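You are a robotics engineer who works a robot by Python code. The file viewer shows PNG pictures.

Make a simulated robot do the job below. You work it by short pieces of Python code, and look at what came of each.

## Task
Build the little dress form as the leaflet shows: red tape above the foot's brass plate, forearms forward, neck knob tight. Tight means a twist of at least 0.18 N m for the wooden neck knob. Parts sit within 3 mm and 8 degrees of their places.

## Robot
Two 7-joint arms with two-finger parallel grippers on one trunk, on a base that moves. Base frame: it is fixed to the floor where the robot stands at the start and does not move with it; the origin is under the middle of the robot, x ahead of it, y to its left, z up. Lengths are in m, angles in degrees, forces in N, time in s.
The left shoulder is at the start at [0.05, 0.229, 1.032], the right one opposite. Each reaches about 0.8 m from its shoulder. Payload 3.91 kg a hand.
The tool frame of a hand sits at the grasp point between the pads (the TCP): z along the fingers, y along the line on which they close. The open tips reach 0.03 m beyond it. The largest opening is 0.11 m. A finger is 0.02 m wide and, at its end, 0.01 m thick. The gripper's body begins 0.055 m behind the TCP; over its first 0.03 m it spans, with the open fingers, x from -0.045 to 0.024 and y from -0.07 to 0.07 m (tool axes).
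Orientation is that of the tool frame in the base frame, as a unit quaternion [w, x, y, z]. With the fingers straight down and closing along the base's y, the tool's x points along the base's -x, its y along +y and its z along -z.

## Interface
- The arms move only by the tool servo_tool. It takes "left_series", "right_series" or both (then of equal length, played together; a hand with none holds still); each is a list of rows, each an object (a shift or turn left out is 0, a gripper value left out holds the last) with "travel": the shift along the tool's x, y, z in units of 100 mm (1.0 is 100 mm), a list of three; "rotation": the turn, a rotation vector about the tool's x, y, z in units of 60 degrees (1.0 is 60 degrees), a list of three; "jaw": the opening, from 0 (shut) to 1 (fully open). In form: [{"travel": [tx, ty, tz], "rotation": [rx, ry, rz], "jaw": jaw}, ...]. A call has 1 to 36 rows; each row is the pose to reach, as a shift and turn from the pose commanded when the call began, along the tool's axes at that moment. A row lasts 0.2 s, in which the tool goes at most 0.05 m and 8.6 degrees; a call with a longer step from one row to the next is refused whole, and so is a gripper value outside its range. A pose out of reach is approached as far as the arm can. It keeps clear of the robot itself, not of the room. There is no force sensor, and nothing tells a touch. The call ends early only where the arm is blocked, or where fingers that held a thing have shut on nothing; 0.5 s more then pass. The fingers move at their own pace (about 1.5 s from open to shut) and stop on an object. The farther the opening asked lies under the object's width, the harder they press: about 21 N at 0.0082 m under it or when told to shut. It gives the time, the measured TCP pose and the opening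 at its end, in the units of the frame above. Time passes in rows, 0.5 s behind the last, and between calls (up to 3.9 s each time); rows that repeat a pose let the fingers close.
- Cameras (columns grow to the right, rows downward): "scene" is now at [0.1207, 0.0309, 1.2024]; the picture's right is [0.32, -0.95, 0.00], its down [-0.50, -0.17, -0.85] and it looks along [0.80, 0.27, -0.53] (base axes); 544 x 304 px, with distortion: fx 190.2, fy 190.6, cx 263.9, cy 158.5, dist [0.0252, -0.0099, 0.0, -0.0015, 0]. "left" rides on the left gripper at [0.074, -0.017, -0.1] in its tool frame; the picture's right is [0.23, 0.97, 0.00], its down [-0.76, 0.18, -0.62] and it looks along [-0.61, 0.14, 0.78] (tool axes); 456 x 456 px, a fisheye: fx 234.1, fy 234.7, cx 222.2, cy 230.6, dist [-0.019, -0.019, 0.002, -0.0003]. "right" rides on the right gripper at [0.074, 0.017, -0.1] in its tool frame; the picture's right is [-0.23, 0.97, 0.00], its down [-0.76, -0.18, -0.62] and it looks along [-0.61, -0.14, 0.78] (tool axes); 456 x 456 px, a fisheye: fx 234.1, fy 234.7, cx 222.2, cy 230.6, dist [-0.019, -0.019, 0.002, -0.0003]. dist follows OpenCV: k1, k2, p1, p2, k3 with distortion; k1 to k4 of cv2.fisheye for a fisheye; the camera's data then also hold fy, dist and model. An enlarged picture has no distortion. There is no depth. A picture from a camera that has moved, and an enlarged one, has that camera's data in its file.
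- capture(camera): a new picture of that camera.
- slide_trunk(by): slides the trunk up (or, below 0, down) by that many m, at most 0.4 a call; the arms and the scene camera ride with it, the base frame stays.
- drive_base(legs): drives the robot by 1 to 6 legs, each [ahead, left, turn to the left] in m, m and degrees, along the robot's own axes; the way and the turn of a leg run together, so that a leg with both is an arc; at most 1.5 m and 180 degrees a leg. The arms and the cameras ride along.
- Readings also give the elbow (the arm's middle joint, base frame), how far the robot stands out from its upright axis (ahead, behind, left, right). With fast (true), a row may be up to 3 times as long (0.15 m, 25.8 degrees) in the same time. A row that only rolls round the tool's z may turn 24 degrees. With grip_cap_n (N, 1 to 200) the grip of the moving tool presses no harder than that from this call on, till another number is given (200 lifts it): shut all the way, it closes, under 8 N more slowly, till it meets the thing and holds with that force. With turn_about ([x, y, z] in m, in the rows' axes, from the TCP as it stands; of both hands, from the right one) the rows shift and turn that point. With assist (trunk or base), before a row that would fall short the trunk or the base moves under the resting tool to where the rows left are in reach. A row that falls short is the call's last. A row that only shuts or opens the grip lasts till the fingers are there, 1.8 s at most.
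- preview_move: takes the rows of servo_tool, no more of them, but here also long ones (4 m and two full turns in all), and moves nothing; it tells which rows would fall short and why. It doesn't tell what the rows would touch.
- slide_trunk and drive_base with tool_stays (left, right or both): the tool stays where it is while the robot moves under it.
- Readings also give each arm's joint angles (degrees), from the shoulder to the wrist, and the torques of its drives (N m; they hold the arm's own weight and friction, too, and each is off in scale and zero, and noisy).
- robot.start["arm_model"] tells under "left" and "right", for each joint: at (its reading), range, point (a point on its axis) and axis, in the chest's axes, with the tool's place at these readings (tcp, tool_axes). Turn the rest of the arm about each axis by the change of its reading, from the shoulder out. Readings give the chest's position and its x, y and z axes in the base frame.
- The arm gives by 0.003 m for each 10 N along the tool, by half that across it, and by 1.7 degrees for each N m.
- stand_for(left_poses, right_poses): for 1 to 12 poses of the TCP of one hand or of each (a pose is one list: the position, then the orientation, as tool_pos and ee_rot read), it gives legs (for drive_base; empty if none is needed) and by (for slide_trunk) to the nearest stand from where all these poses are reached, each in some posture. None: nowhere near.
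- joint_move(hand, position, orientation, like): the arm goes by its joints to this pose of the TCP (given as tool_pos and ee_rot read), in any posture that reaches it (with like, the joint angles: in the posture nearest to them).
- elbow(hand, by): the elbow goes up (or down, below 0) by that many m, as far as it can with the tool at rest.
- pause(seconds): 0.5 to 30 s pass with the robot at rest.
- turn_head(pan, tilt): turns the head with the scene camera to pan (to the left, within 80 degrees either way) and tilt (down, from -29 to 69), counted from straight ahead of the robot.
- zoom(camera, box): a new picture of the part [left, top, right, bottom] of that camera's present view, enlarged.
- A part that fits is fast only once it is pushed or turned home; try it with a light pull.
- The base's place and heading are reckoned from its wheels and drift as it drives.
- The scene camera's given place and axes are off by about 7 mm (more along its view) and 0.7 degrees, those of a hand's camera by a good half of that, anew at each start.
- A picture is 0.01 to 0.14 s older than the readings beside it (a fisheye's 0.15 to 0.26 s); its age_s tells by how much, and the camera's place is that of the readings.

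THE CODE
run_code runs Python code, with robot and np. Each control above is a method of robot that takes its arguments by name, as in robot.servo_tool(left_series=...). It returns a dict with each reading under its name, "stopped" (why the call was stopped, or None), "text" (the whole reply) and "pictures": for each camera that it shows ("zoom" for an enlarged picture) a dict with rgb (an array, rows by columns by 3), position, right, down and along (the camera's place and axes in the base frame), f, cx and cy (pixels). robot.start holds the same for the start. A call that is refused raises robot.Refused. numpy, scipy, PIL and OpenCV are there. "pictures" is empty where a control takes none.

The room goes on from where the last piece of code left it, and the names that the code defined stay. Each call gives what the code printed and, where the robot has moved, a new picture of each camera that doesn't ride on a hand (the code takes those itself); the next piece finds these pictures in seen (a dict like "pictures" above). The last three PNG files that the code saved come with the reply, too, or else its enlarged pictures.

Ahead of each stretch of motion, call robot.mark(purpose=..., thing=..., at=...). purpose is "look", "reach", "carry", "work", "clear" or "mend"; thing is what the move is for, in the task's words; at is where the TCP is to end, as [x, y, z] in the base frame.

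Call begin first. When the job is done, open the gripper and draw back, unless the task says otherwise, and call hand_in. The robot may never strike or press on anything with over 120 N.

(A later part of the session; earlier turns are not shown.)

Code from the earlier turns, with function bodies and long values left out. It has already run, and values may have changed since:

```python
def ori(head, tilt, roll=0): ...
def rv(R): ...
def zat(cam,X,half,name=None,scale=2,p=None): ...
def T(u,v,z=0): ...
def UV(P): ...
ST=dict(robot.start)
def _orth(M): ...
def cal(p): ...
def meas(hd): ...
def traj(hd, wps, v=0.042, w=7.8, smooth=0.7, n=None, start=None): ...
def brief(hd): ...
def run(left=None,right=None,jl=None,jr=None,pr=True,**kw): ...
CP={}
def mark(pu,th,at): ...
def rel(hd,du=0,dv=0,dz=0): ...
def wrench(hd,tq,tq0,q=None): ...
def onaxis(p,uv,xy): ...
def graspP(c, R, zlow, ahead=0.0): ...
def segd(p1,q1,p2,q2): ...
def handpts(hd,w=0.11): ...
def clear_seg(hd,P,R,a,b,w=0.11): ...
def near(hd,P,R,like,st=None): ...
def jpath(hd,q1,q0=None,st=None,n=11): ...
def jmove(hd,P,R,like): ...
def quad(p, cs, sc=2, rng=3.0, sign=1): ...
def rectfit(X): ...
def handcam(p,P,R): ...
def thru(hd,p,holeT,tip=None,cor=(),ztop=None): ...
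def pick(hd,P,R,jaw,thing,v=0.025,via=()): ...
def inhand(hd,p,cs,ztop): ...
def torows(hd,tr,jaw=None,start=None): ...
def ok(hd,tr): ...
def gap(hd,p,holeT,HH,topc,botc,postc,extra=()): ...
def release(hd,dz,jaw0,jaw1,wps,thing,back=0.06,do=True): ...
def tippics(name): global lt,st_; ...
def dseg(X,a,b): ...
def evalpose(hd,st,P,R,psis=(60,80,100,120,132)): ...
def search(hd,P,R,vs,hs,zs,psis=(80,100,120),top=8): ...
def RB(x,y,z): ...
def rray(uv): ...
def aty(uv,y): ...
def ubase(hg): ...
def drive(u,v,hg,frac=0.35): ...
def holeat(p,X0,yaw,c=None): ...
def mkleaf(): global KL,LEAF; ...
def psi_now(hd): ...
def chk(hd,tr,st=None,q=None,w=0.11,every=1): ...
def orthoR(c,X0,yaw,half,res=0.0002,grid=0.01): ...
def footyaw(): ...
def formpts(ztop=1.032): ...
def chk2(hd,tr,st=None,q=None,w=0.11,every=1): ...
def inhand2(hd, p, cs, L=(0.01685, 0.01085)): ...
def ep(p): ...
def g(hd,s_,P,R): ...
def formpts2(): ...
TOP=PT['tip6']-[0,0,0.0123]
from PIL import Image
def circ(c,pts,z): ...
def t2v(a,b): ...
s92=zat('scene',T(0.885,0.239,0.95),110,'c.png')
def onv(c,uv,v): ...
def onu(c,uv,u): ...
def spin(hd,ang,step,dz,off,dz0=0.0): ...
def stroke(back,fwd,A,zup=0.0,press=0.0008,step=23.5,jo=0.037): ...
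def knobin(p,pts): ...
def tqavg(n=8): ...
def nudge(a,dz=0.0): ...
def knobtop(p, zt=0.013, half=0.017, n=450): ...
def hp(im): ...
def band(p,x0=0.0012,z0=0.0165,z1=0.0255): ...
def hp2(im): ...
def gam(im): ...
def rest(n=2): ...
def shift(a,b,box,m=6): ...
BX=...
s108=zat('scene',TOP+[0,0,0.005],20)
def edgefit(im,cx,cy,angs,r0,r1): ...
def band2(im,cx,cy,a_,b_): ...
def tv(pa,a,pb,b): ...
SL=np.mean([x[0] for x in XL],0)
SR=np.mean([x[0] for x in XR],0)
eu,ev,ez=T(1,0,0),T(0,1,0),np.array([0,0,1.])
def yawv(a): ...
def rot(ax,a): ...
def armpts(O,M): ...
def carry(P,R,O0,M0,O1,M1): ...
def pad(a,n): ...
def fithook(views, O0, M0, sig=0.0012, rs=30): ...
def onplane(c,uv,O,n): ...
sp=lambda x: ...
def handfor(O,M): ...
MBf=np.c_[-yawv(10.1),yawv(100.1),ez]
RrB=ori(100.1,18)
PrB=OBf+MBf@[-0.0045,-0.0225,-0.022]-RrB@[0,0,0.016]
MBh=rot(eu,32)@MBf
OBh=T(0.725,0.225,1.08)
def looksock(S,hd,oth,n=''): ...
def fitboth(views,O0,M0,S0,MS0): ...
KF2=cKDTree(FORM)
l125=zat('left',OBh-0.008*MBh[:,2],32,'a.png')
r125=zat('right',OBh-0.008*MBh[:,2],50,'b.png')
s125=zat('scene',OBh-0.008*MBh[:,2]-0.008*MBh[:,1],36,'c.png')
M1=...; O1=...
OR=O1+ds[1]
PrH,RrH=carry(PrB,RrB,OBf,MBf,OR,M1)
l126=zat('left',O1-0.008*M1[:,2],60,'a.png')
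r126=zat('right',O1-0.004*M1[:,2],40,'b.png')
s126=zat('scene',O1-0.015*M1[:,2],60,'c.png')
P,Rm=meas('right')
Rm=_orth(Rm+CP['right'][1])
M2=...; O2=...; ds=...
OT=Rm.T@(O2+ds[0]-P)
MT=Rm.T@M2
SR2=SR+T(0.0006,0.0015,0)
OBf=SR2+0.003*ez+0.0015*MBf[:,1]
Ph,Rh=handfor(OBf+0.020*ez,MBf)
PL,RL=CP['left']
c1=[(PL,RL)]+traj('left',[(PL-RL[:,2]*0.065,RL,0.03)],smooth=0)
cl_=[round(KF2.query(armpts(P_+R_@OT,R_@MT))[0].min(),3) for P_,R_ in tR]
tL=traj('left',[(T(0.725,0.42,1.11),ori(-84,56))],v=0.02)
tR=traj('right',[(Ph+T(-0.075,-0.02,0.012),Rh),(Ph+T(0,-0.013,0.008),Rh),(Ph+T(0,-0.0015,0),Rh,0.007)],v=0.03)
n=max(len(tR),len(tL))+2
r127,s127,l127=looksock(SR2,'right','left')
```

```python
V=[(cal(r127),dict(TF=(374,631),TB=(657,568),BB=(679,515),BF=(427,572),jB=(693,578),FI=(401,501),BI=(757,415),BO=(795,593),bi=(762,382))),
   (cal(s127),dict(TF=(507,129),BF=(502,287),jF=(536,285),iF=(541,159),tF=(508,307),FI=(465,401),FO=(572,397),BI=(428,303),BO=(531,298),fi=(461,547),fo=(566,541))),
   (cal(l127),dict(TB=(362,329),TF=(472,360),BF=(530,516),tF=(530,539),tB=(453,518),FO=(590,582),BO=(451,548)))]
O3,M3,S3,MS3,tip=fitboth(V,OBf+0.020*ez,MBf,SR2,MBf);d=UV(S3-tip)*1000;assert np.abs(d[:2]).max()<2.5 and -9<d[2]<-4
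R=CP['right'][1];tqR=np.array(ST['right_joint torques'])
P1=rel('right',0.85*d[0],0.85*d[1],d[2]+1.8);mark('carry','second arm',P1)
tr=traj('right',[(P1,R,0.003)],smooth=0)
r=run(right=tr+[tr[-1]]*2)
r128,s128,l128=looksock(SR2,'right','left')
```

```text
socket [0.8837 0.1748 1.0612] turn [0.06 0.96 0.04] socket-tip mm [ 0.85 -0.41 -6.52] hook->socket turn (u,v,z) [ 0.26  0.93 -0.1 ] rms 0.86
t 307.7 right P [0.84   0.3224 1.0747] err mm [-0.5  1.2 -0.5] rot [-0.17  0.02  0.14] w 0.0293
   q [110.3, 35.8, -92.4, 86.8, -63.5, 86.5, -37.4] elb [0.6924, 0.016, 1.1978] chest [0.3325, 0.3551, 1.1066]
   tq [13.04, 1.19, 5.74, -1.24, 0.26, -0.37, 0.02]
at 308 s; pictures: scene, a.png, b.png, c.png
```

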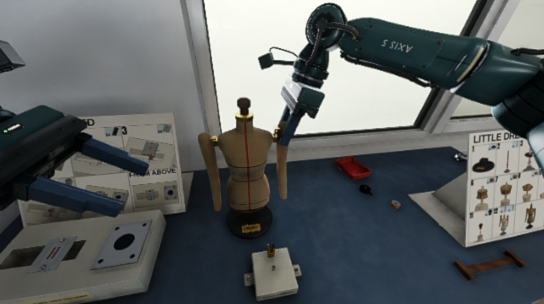

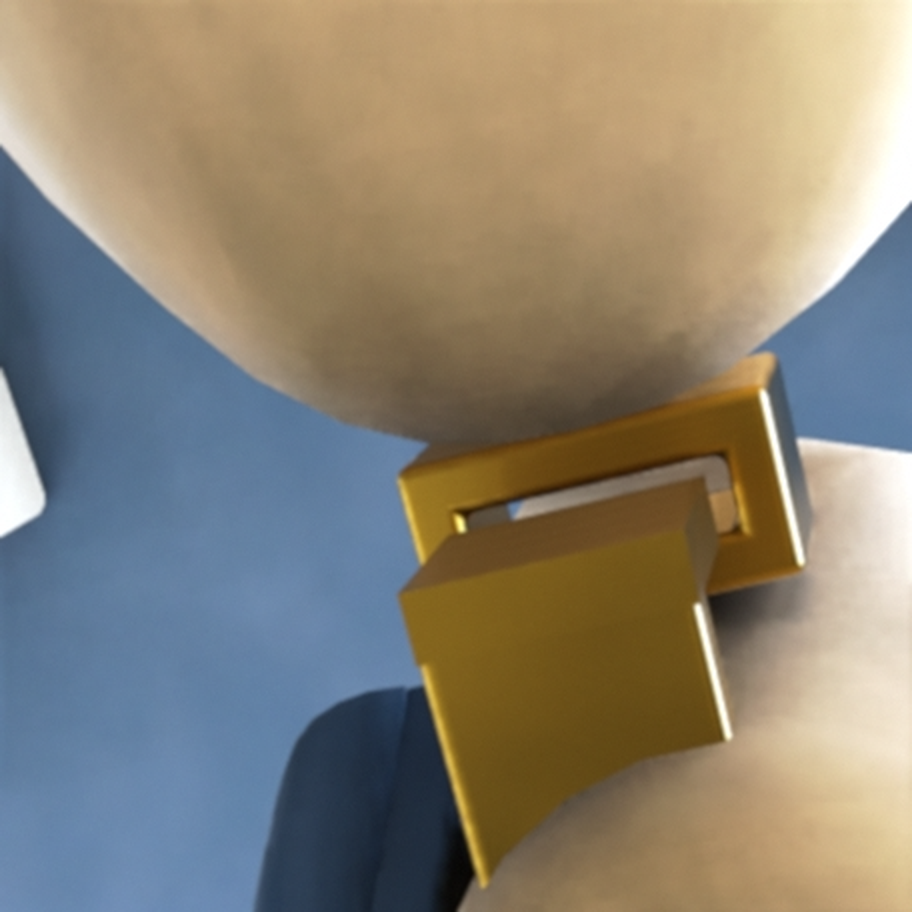

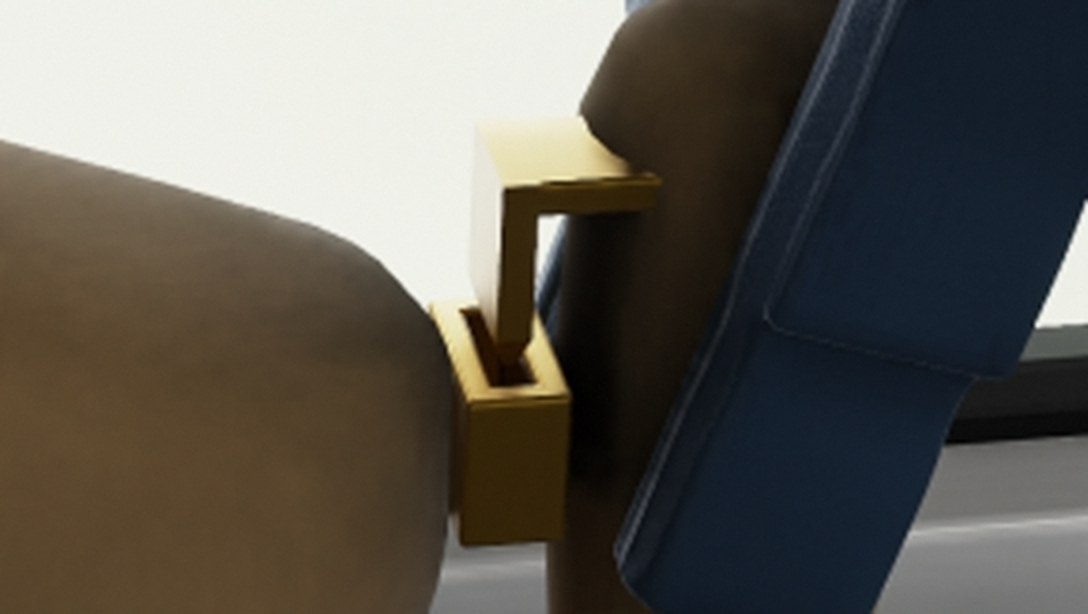

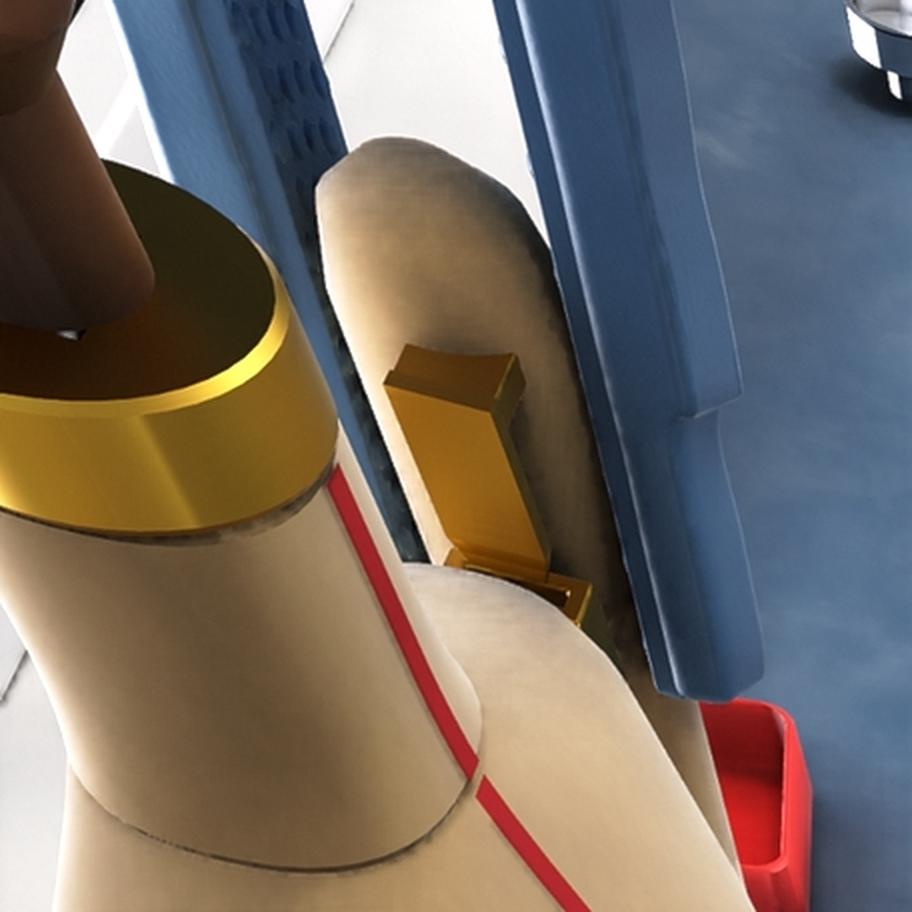

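```python
V=[(cal(r128),dict(TF=(399,595),TB=(682,530),BB=(704,477),BF=(452,535),jB=(718,540),FI=(397,476),BI=(768,385),BO=(808,568),bi=(773,351))),
   (cal(s128),dict(TF=(504,187),BF=(498,342),jF=(532,340),iF=(538,215),FI=(465,401),FO=(572,397),BI=(428,303),fi=(461,547),fo=(566,541))),
   (cal(l128),dict(TB=(383,383),TF=(490,412),BF=(547,565),tF=(547,586),FO=(590,582)))]
O3,M3,S3,MS3,tip=fitboth(V,OBf+0.015*ez,MBf,SR2,MBf);d=UV(S3-tip)*1000;assert np.abs(d[:2]).max()<0.8
P1=rel('right',0.6*d[0],0.6*d[1],-1);P2=rel('right',0.6*d[0],0.6*d[1],-5.5);mark('carry','second arm',P2)
tr=traj('right',[(P1,R,0.002),(P2,R,0.0018)],smooth=0)
r=run(right=tr+[tr[-1]])
r129,s129,l129=looksock(SR2,'right','left');print(wrench('right',np.array(ST['right_joint torques']),tqR))
```

```text
socket [0.8834 0.1758 1.0614] turn [0.   0.9  0.65] socket-tip mm [ 0.46 -0.17 -1.23] hook->socket turn (u,v,z) [0.   0.73 0.38] rms 0.91
t 308.8 right P [0.8403 0.322  1.069 ] err mm [-0.5  0.8 -0.7] rot [-0.17  0.02  0.14] w 0.029
   q [109.7, 35.9, -92.6, 87.0, -63.9, 86.1, -37.5] elb [0.6922, 0.0151, 1.1938] chest [0.3326, 0.3551, 1.1066]
   tq [13.03, 0.57, 5.55, -0.96, 0.19, -0.34, 0.06]
[ 0.4495  0.4449 -1.1408]
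at 309 s; pictures: scene, a.png, b.png, c.png
```

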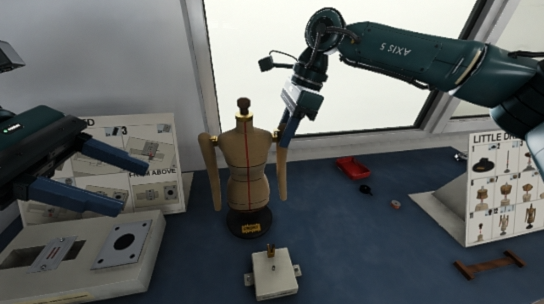

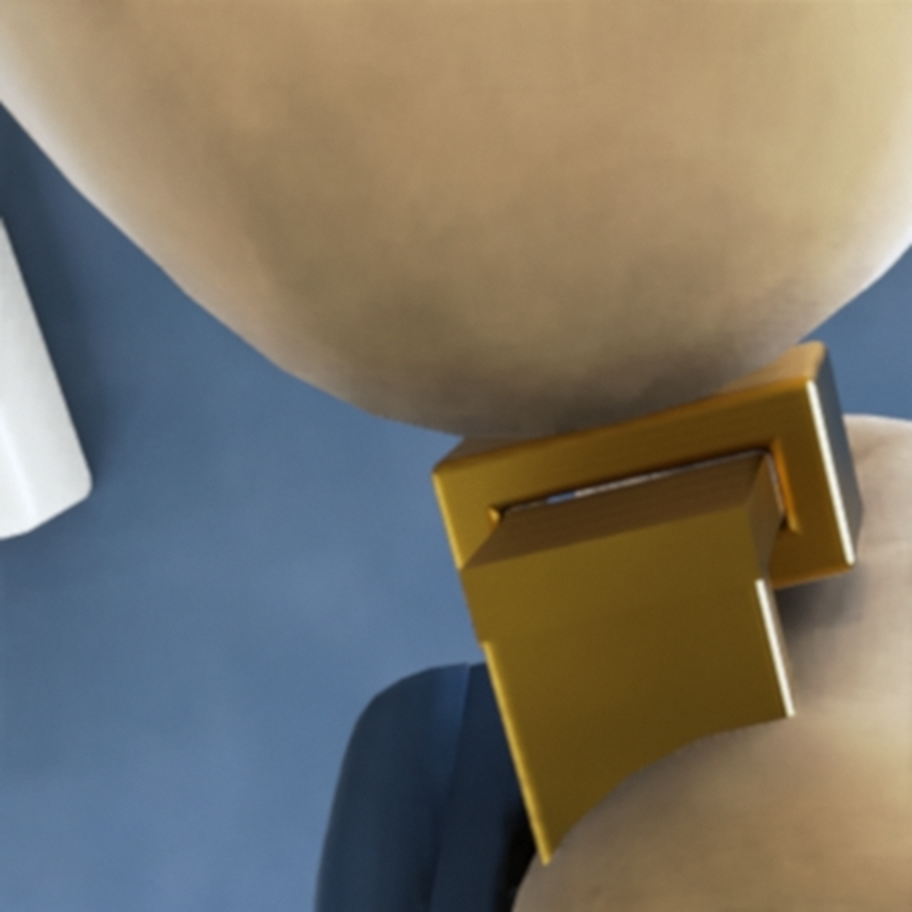

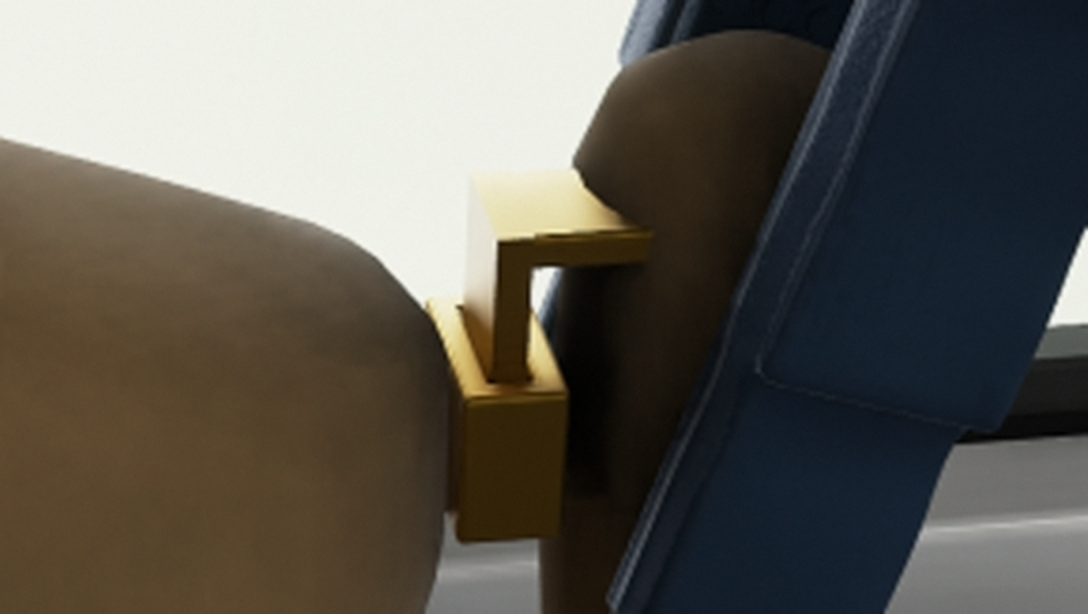

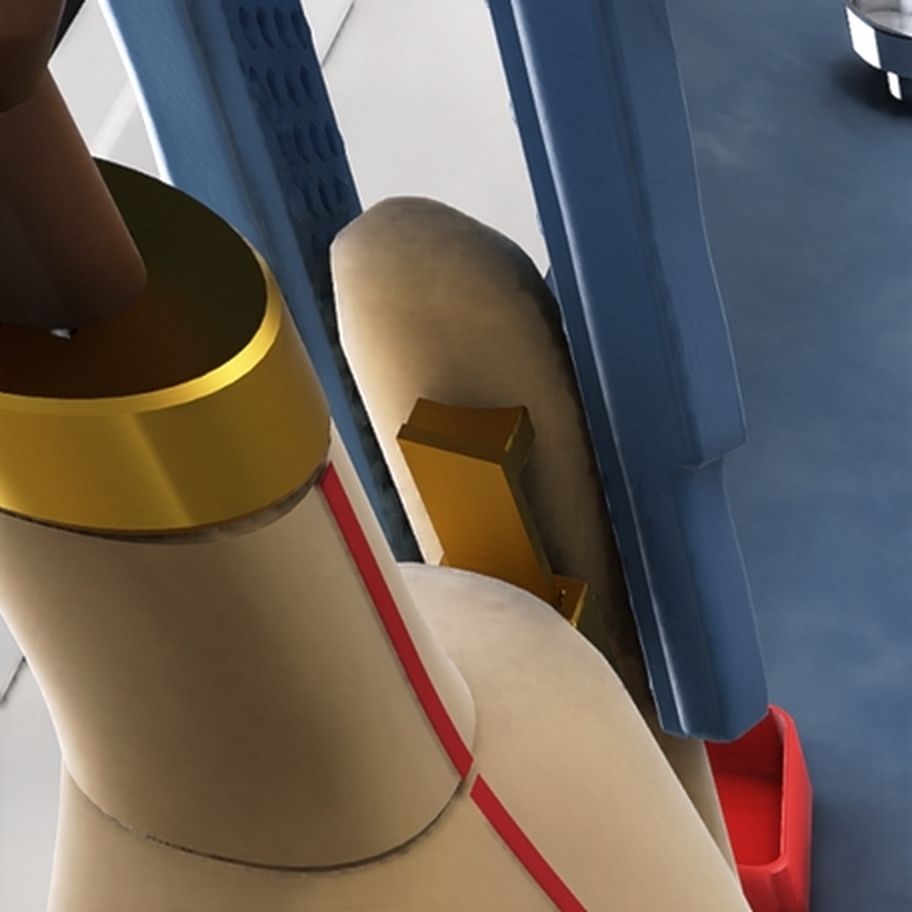

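```python
P1=rel('right',-0.4,0,-8);P2=rel('right',-0.4,0,-11.8);mark('carry','second arm',P2)
tr=traj('right',[(P1,R,0.004),(P2,R,0.002)],smooth=0)
r=run(right=tr+[tr[-1]])
r130,s130,l130=looksock(SR2,'right','left');print(wrench('right',np.array(ST['right_joint torques']),tqR))
```

```text
t 309.9 right P [0.8406 0.3217 1.0598] err mm [0.2 0.6 1.9] rot [-0.08 -0.05  0.13] w 0.029
   q [108.7, 36.4, -92.8, 87.9, -64.7, 84.8, -37.5] elb [0.695, 0.0148, 1.1912] chest [0.3322, 0.3549, 1.1066]
   tq [11.98, 0.74, 4.75, -0.42, 0.24, -0.24, -0.01]
[-0.0293  0.8021 -3.3662]
at 310 s; pictures: scene, a.png, b.png, c.png
```

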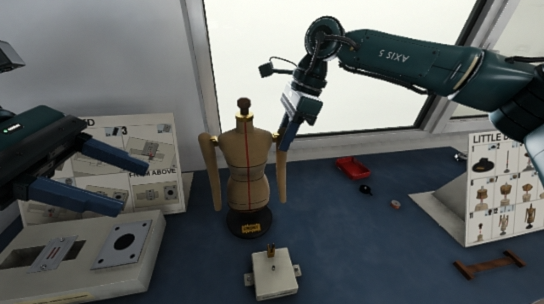

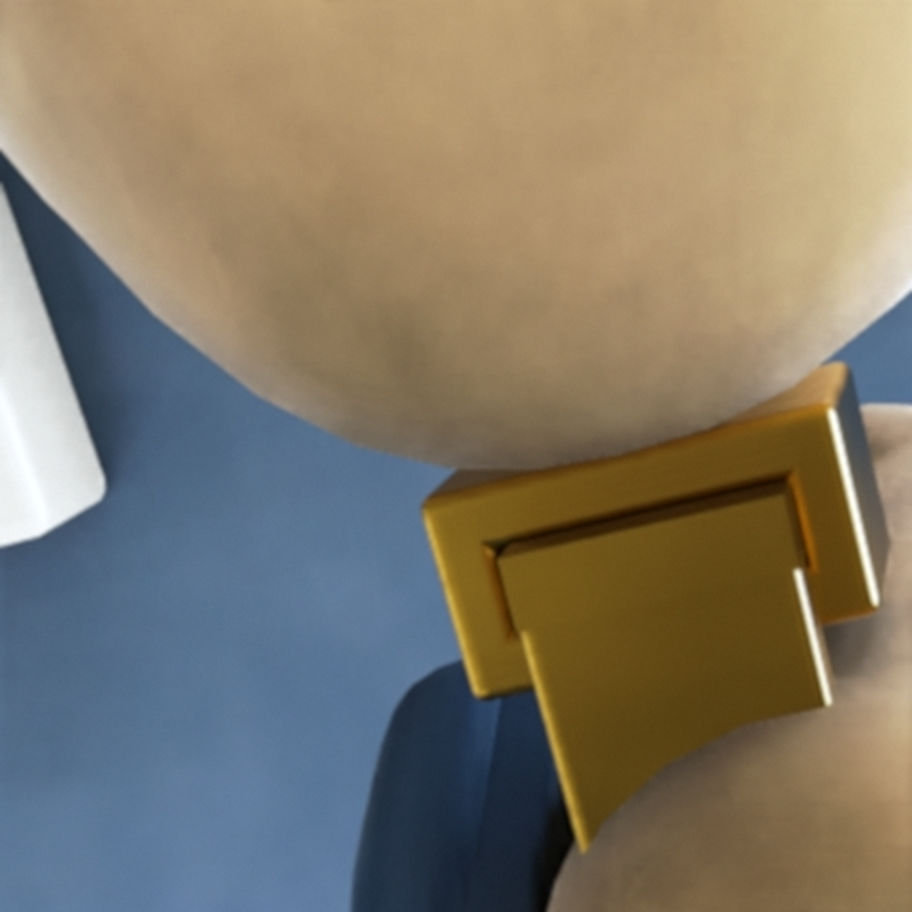

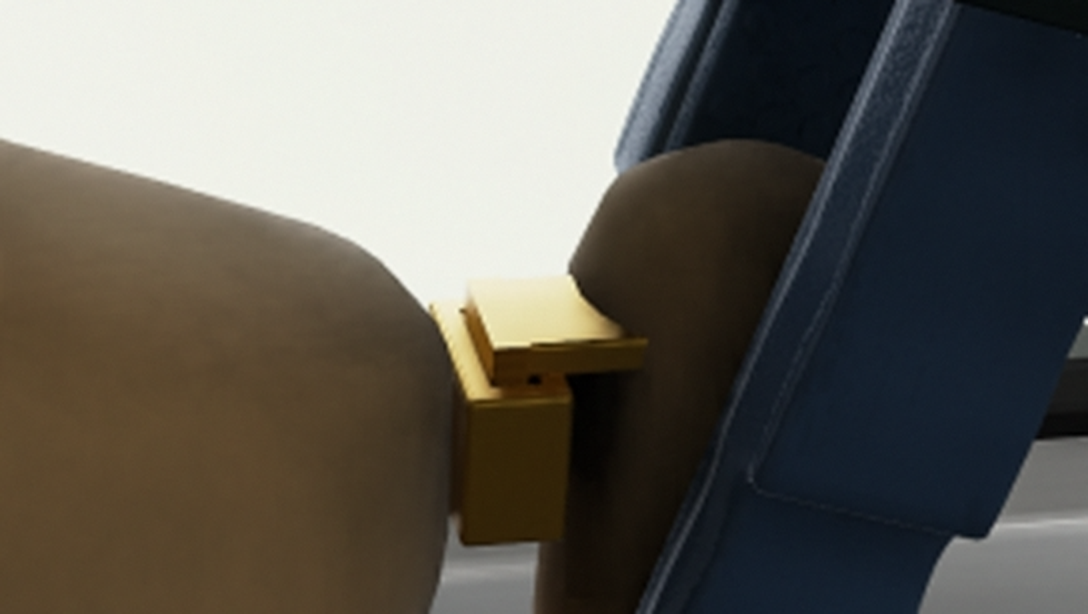

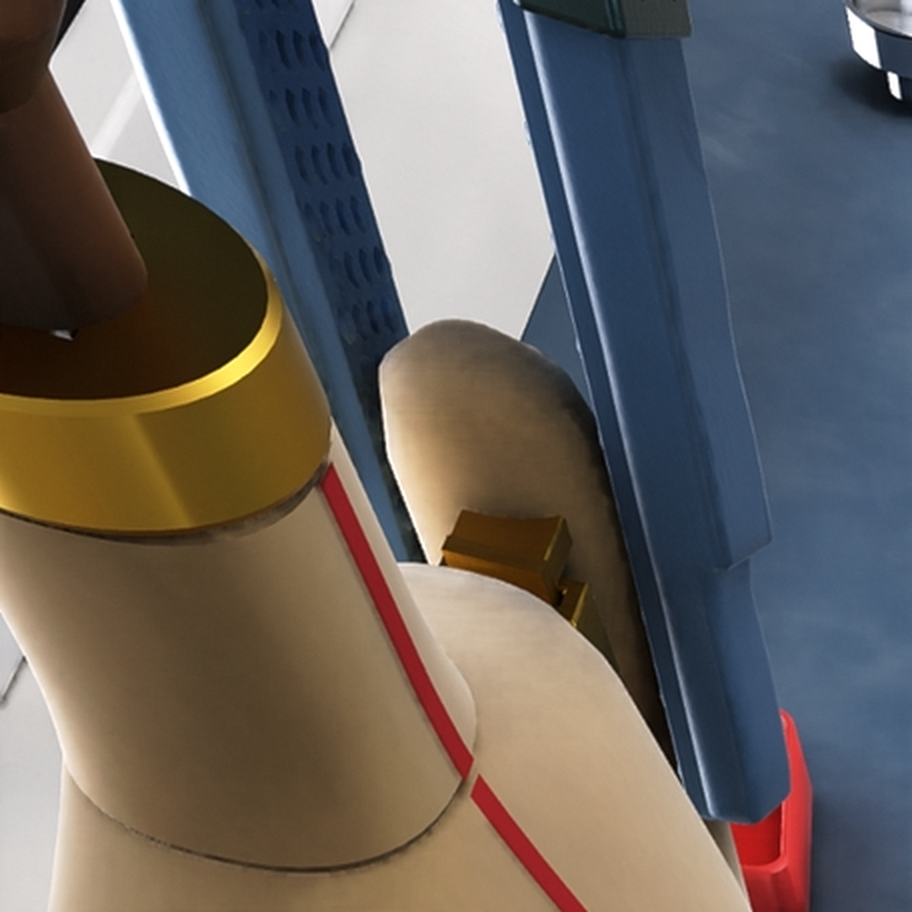

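```python
PR,RR=CP['right']
tr=[(PR,RR)]+traj('right',[(PR-RR[:,2]*0.075,RR,0.03),(T(0.80,0.02,1.14),ori(95,48))],v=0.035)
ok('right',tr);mark('clear','second arm',tr[-1][0])
run(right=tr+[tr[-1]],jr=[0.058]*4+[0.08]*(len(tr)-3))
s131=zat('scene',T(0.885,0.239,0.985),135,'a.png');l131=zat('left',T(0.885,0.24,0.99),105,'b.png');r131=zat('right',T(0.885,0.24,0.99),100,'c.png')
```

```text
right 9 rows: every row is in reach
t 312.7 right P [0.781  0.1783 1.1408] err mm [0.7 0.6 0.8] rot [-0.23 -0.21  0.23] w 0.08
   q [107.9, 72.1, -81.8, 101.5, -42.0, 82.0, -48.2] elb [0.577, -0.1293, 1.1465] chest [0.3325, 0.3551, 1.1063]
   tq [8.27, -1.4, 5.24, -1.65, 0.55, -0.44, 0.03]
at 313 s; pictures: scene, a.png, b.png, c.png
```

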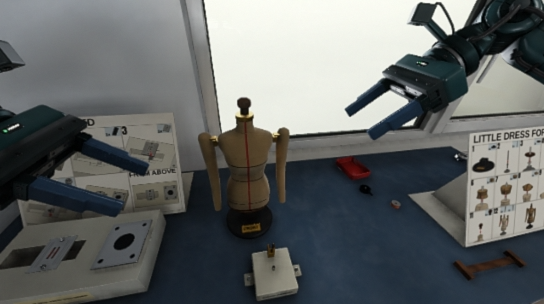

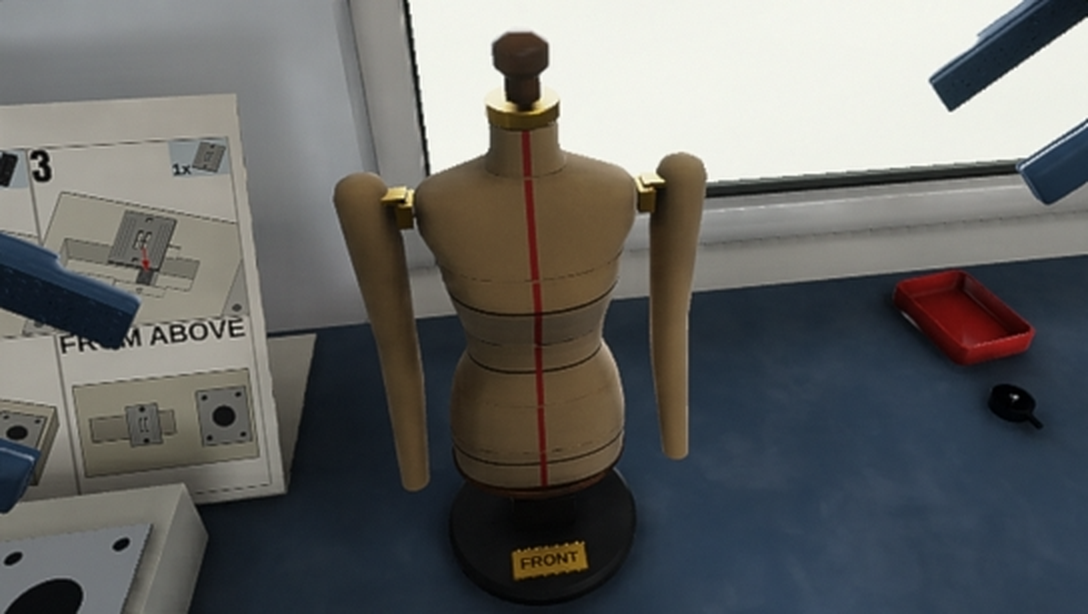

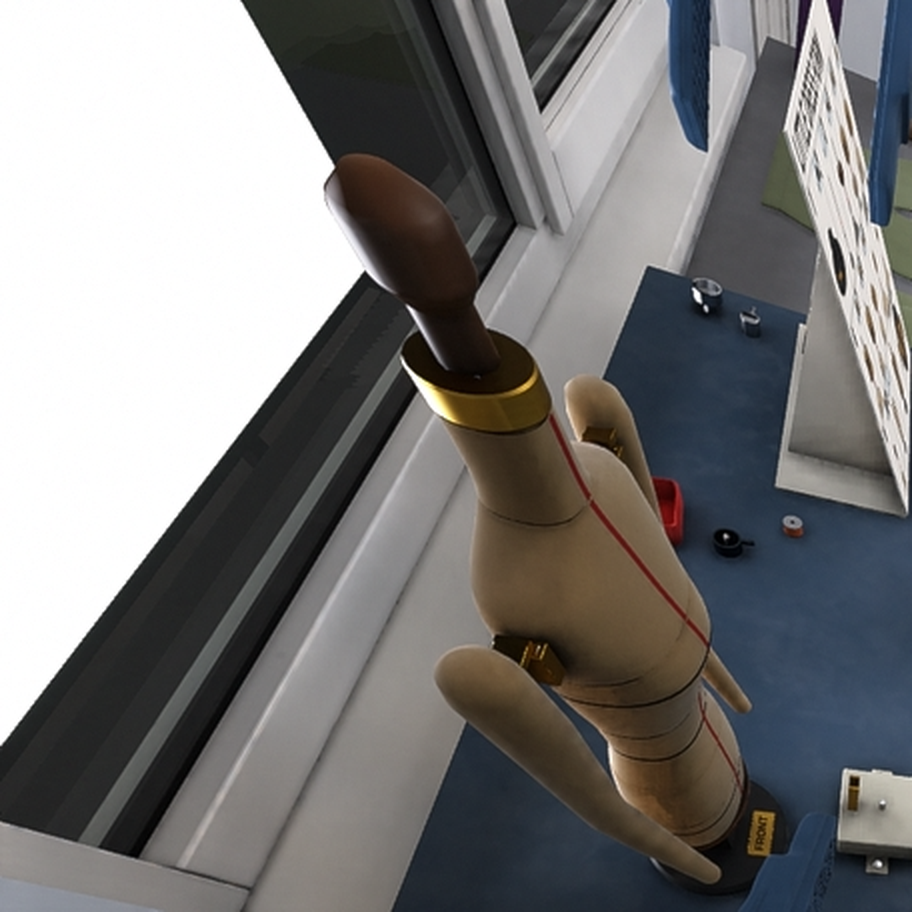

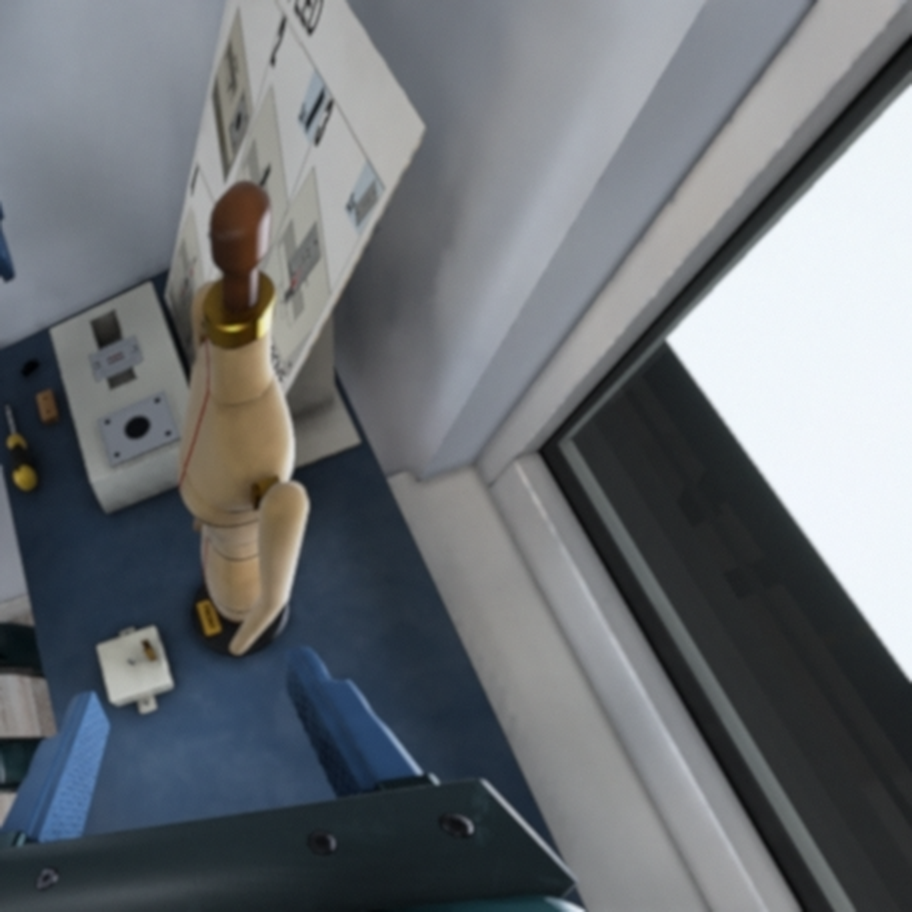

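```python
sa=zat('scene',SL+0.006*ez,20,'a.png');sb=zat('scene',SR2+0.006*ez,20,'b.png');sc=zat('scene',TOP+[0,0,0.005],20)
Image.fromarray(np.vstack([gam(s108['rgb']),gam(sc['rgb'])])).resize((1088,1228),Image.LANCZOS).save('c.png')
sw=zat('scene',T(0.885,0.239,0.95),110);print([(k,shift(s92,sw,bx).tolist()) for k,bx in BX if not k.startswith('sock')])
```

```text
[('front', [0.0, 0.0]), ('plate', [0.3, 0.7]), ('chest', [-0.7, 2.0]), ('neck', [0.3, 1.7])]
at 313 s; pictures: a.png, b.png, c.png
```

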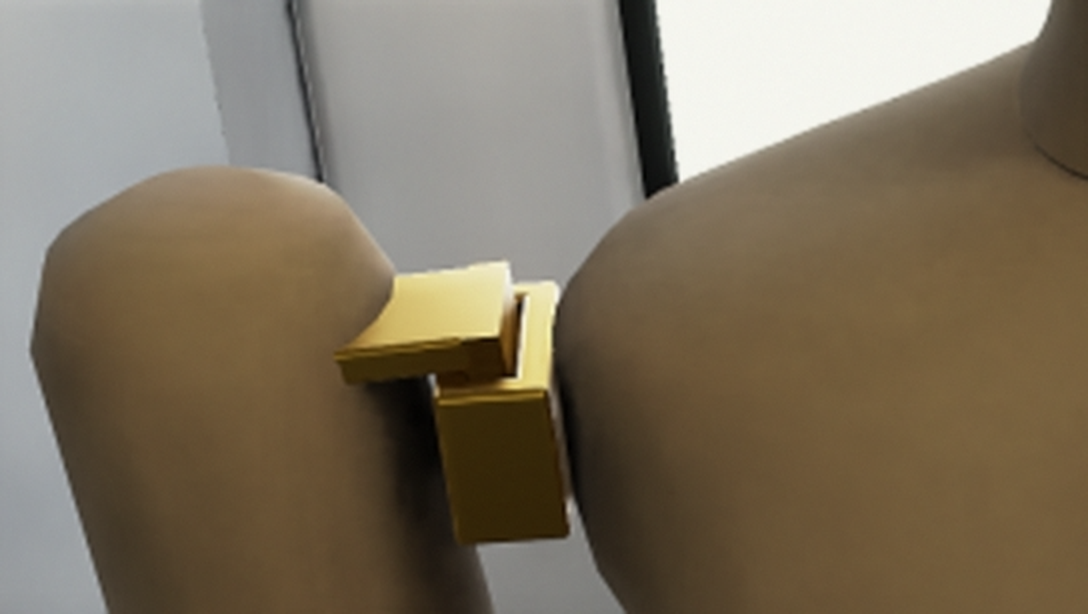

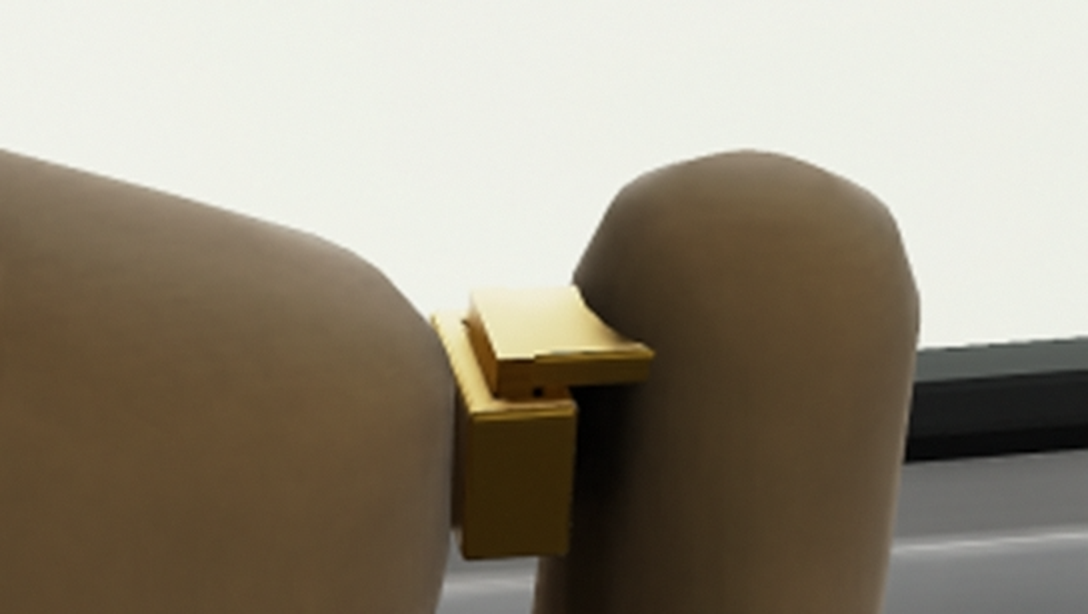

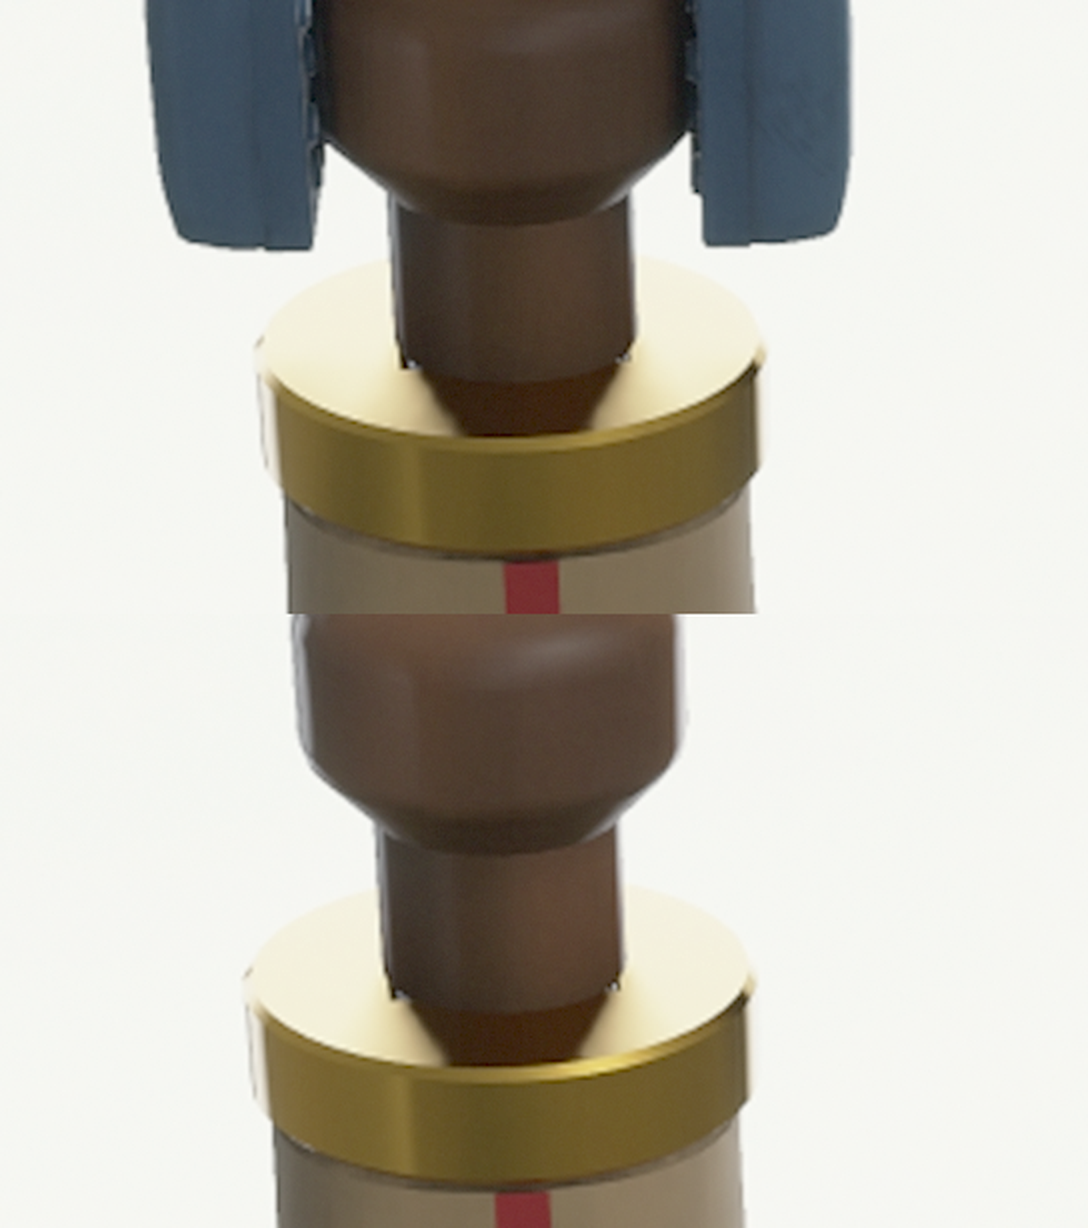

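Request:
hand_in()

```text
Handed in.
```

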